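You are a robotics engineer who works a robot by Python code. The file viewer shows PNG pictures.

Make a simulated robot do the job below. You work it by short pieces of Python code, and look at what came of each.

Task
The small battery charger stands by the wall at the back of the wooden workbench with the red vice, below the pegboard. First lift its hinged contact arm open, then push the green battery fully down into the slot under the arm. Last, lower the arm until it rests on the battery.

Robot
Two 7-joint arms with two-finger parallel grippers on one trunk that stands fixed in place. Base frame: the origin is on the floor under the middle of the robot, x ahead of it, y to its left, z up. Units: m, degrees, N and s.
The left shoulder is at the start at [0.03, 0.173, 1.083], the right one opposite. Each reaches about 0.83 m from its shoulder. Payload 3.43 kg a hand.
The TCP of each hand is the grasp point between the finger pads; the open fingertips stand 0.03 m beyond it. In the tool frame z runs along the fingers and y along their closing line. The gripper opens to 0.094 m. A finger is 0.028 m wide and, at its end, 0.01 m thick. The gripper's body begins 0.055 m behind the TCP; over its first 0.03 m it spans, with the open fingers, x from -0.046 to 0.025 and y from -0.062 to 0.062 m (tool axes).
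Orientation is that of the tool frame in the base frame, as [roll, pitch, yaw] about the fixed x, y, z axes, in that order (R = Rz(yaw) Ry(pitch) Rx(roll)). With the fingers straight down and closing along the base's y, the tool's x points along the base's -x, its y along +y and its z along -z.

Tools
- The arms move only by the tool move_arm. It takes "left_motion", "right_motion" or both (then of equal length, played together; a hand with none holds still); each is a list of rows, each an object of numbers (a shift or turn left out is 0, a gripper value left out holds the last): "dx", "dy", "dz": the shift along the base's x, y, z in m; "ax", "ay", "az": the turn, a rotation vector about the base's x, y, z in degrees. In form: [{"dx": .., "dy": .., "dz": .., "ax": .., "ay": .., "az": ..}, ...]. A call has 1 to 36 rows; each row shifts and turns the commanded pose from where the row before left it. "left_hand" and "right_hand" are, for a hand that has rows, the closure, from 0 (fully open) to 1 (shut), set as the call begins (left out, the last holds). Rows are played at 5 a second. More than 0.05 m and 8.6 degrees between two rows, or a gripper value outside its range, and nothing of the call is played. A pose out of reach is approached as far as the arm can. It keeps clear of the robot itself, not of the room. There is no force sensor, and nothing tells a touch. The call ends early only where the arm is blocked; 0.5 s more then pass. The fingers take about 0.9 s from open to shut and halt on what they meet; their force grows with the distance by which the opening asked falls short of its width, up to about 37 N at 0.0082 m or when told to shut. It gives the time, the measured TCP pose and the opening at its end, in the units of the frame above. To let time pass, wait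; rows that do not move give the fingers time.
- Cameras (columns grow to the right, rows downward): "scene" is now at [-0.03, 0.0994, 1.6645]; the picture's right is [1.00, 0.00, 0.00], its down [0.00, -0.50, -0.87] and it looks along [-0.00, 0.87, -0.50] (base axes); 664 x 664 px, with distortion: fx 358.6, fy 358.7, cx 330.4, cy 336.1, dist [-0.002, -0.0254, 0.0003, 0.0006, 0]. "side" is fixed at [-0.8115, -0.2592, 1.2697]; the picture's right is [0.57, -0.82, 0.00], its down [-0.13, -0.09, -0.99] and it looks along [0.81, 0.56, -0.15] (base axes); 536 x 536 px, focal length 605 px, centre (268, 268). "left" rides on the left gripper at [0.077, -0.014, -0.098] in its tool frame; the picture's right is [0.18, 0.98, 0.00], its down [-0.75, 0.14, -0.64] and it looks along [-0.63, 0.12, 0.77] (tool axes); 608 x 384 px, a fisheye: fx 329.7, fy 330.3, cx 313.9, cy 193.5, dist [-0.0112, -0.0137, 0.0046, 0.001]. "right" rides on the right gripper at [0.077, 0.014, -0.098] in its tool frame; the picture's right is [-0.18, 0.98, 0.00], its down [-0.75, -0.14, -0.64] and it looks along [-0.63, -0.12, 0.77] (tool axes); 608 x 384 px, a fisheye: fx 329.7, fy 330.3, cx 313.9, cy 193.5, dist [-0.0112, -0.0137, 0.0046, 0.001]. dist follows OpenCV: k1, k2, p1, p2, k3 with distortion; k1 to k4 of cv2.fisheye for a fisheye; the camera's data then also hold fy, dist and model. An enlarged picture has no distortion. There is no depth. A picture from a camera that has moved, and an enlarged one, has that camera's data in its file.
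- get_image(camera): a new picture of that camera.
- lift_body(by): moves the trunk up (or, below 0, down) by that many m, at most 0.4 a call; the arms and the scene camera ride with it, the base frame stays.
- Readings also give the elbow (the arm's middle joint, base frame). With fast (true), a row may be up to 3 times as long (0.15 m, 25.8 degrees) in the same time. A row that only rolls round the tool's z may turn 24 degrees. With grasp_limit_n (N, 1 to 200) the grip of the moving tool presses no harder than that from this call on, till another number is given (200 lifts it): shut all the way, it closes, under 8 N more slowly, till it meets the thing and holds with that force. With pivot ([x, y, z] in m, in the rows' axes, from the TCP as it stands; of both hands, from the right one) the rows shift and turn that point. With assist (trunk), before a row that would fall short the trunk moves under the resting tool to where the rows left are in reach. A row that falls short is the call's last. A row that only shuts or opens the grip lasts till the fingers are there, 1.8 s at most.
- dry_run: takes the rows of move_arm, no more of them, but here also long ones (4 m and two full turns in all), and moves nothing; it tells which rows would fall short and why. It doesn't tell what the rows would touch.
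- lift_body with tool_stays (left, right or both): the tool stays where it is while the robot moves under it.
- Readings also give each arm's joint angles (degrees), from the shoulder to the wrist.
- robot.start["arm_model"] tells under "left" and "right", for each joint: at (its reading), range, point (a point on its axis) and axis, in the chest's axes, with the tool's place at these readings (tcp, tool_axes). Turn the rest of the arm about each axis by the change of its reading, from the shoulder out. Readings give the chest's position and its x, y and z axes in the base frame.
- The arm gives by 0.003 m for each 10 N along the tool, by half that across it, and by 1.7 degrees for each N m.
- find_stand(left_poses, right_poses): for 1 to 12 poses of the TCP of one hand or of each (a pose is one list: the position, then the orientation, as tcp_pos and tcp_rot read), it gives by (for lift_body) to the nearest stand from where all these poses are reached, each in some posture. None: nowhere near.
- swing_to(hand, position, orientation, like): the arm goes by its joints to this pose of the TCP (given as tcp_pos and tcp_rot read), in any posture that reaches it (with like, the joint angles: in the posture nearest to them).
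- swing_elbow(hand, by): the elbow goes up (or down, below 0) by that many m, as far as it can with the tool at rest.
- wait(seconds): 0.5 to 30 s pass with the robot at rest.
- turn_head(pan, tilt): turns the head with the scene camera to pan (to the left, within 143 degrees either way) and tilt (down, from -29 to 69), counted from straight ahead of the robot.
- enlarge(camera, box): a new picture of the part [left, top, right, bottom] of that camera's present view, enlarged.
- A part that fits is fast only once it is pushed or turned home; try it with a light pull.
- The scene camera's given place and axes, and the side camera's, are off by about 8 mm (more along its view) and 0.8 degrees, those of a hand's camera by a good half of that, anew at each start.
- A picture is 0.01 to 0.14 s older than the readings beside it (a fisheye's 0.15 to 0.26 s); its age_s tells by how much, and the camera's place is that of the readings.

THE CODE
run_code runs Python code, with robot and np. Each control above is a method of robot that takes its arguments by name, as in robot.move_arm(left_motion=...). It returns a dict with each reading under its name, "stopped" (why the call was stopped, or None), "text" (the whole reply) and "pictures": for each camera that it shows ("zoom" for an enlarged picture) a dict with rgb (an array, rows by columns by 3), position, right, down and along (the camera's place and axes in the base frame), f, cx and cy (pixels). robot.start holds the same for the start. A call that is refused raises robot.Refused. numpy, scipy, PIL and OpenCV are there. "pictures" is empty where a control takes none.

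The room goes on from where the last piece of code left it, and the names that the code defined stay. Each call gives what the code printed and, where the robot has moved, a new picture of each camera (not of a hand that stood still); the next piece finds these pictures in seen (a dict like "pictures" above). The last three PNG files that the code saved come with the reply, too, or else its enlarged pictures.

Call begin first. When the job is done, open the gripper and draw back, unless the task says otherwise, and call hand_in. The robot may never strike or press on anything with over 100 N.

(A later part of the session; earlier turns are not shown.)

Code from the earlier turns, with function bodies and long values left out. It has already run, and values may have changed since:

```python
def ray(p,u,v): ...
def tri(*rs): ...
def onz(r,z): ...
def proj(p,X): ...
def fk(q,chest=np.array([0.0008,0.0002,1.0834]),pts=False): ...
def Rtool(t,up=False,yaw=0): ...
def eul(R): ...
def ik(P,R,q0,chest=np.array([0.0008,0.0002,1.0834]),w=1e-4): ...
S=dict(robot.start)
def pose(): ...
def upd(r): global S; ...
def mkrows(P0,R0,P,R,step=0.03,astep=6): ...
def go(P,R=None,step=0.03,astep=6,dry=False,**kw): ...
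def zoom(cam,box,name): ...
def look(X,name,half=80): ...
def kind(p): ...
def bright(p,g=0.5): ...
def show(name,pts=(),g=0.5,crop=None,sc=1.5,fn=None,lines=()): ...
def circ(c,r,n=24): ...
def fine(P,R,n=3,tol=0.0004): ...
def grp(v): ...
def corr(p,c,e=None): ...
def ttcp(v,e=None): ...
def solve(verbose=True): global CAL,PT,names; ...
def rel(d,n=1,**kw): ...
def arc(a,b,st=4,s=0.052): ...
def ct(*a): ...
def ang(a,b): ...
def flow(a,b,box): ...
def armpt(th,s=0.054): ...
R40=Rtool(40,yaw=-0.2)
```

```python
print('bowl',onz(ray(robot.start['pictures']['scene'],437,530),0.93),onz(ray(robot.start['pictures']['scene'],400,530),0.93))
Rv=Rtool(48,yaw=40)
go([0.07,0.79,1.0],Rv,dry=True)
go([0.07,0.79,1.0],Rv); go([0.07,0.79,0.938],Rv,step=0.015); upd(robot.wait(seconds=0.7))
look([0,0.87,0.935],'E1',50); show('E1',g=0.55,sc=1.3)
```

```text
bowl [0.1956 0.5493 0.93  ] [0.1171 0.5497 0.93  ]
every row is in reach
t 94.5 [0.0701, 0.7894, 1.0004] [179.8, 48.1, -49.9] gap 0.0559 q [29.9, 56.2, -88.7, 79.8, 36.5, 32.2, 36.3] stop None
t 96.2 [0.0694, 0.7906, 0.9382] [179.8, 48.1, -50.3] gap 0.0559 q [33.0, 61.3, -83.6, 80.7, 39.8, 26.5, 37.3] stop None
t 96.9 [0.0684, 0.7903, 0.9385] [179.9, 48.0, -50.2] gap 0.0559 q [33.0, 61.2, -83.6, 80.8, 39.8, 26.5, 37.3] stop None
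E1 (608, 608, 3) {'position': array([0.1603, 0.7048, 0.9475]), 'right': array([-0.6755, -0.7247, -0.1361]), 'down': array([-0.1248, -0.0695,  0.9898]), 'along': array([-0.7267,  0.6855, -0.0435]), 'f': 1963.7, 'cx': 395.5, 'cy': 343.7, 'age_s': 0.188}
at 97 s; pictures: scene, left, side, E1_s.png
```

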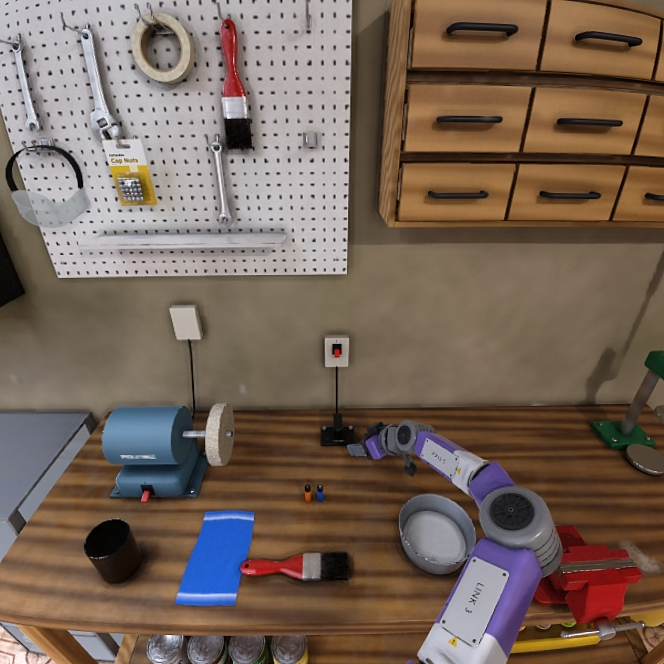

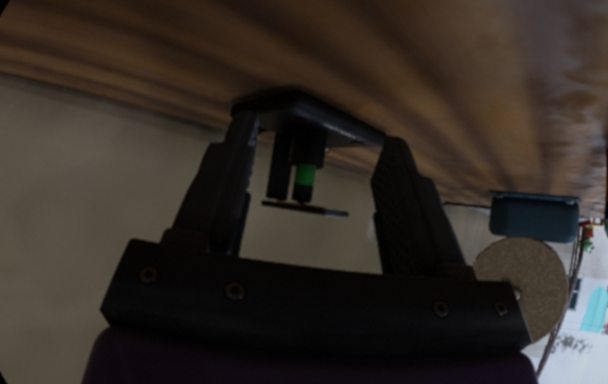

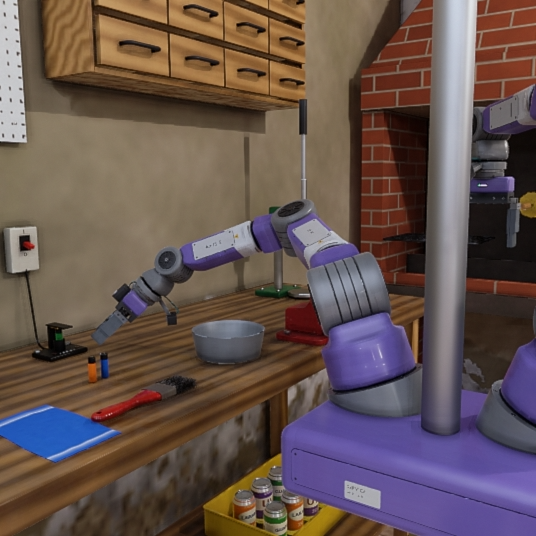

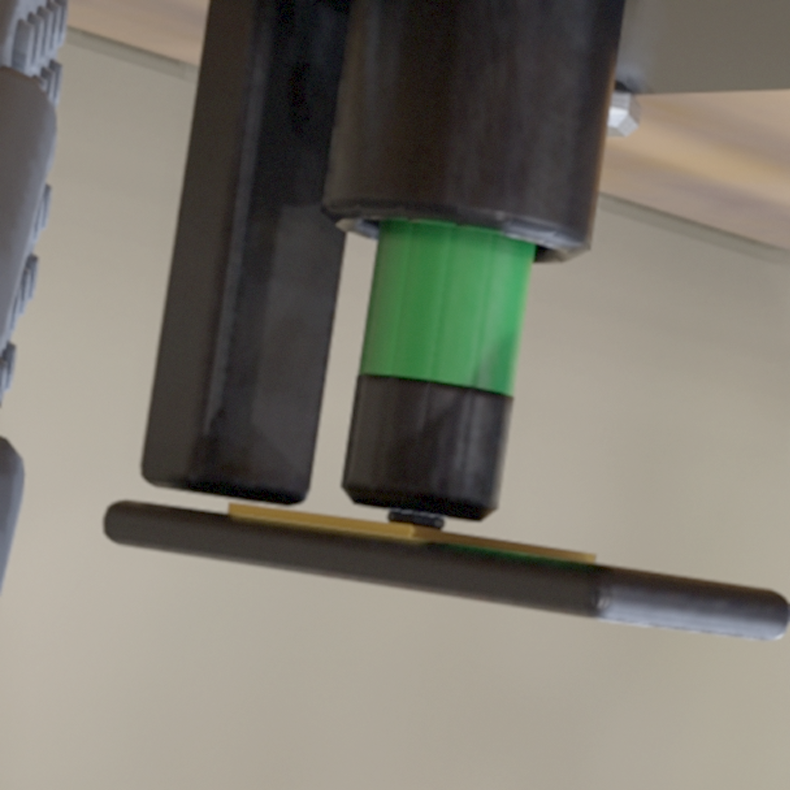

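```python
rel([0.0,-0.02,0.10],5)
go([0.15,0.65,1.12],Rtool(30,yaw=0),left_hand=0.0); upd(robot.wait(seconds=2))
zoom('side',[20,295,130,405],'F3'); zoom('scene',[290,330,410,510],'F2');
```

```text
t 98.5 [0.0691, 0.7709, 1.0365] [179.8, 47.9, -50.4] gap 0.0559 q [24.1, 52.3, -93.0, 84.1, 34.9, 33.3, 33.6] stop None
t 100.6 [0.1511, 0.6493, 1.1219] [179.7, 29.9, -89.9] gap 0.0942 q [-25.1, 23.9, -115.0, 101.1, 23.6, 39.5, -2.9] stop None
t 102.6 [0.1512, 0.6493, 1.1219] [179.7, 29.9, -89.9] gap 0.0942 q [-25.0, 23.9, -114.9, 101.1, 23.6, 39.5, -2.8] stop None
F3 (536, 536, 3) {'position': array([-0.8115, -0.2592,  1.2697]), 'right': array([ 0.5702, -0.8215,  0.    ]), 'down': array([-0.1269, -0.0881, -0.988 ]), 'along': array([ 0.8116,  0.5634, -0.1545]), 'f': 2947.2, 'cx': 1208.4, 'cy': -131.6, 'age_s': 0.084}
F2 (664, 664, 3) {'position': array([-0.03  ,  0.0995,  1.6648]), 'right': array([1., 0., 0.]), 'down': array([ 0.    , -0.5005, -0.8657]), 'along': array([ 0.    ,  0.8657, -0.5005]), 'f': 1321.1, 'cx': 259.8, 'cy': 22.4, 'age_s': 0.049}
at 103 s; pictures: scene, left, side, 201_zoom.png, 202_zoom.png
```

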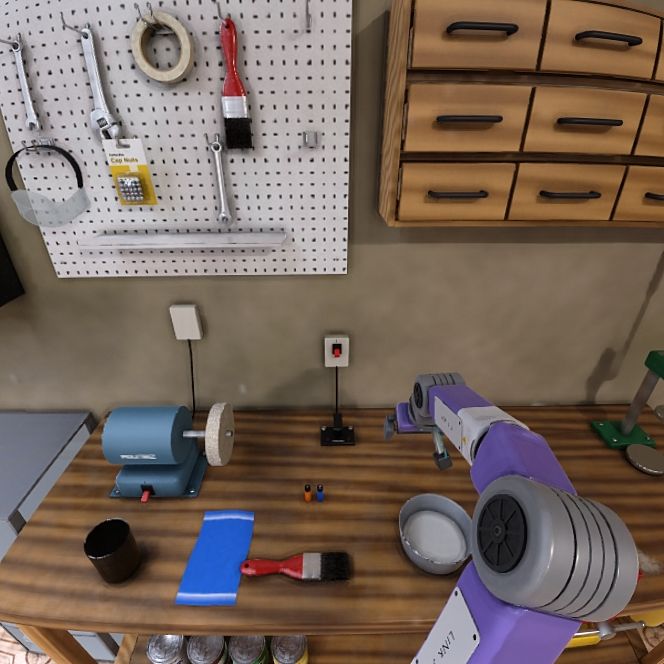

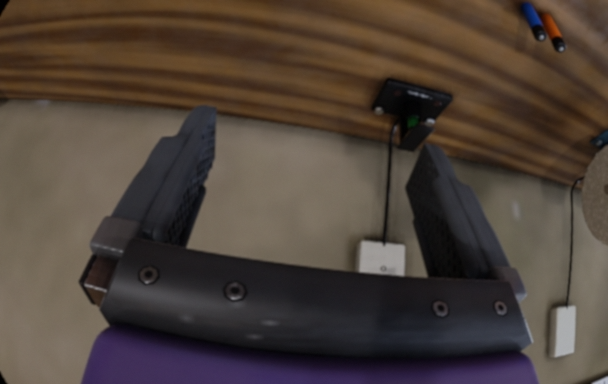

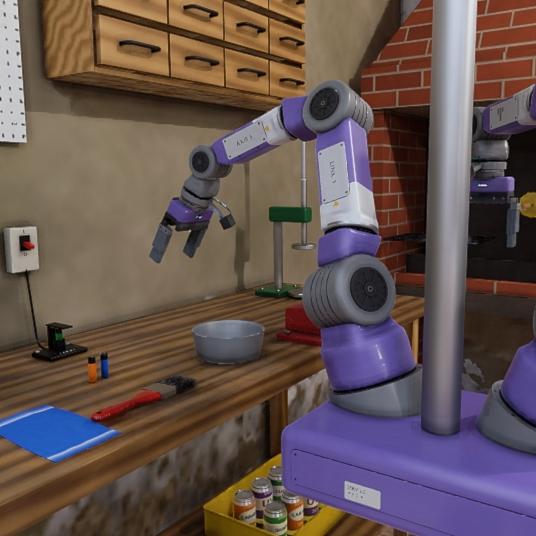

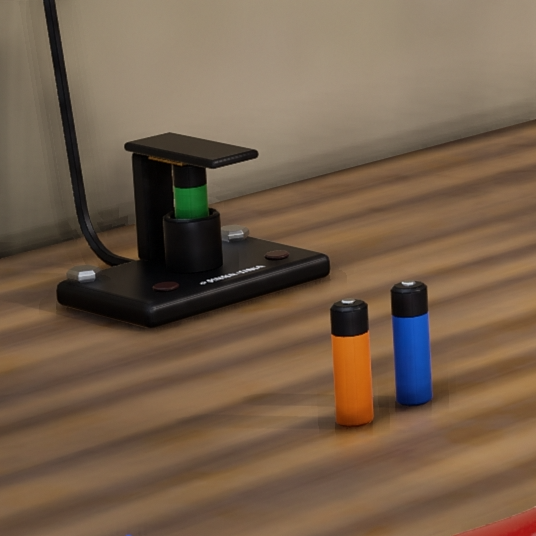

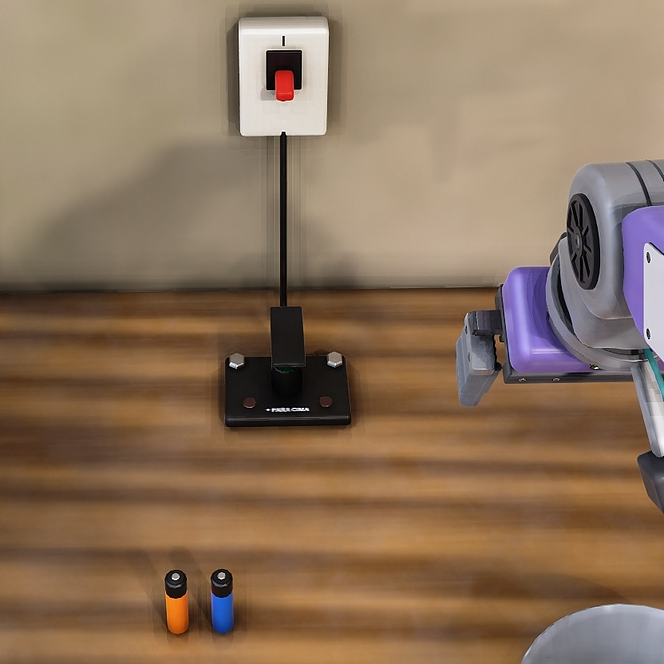

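Request:
hand_in()

```text
Handed in.
```

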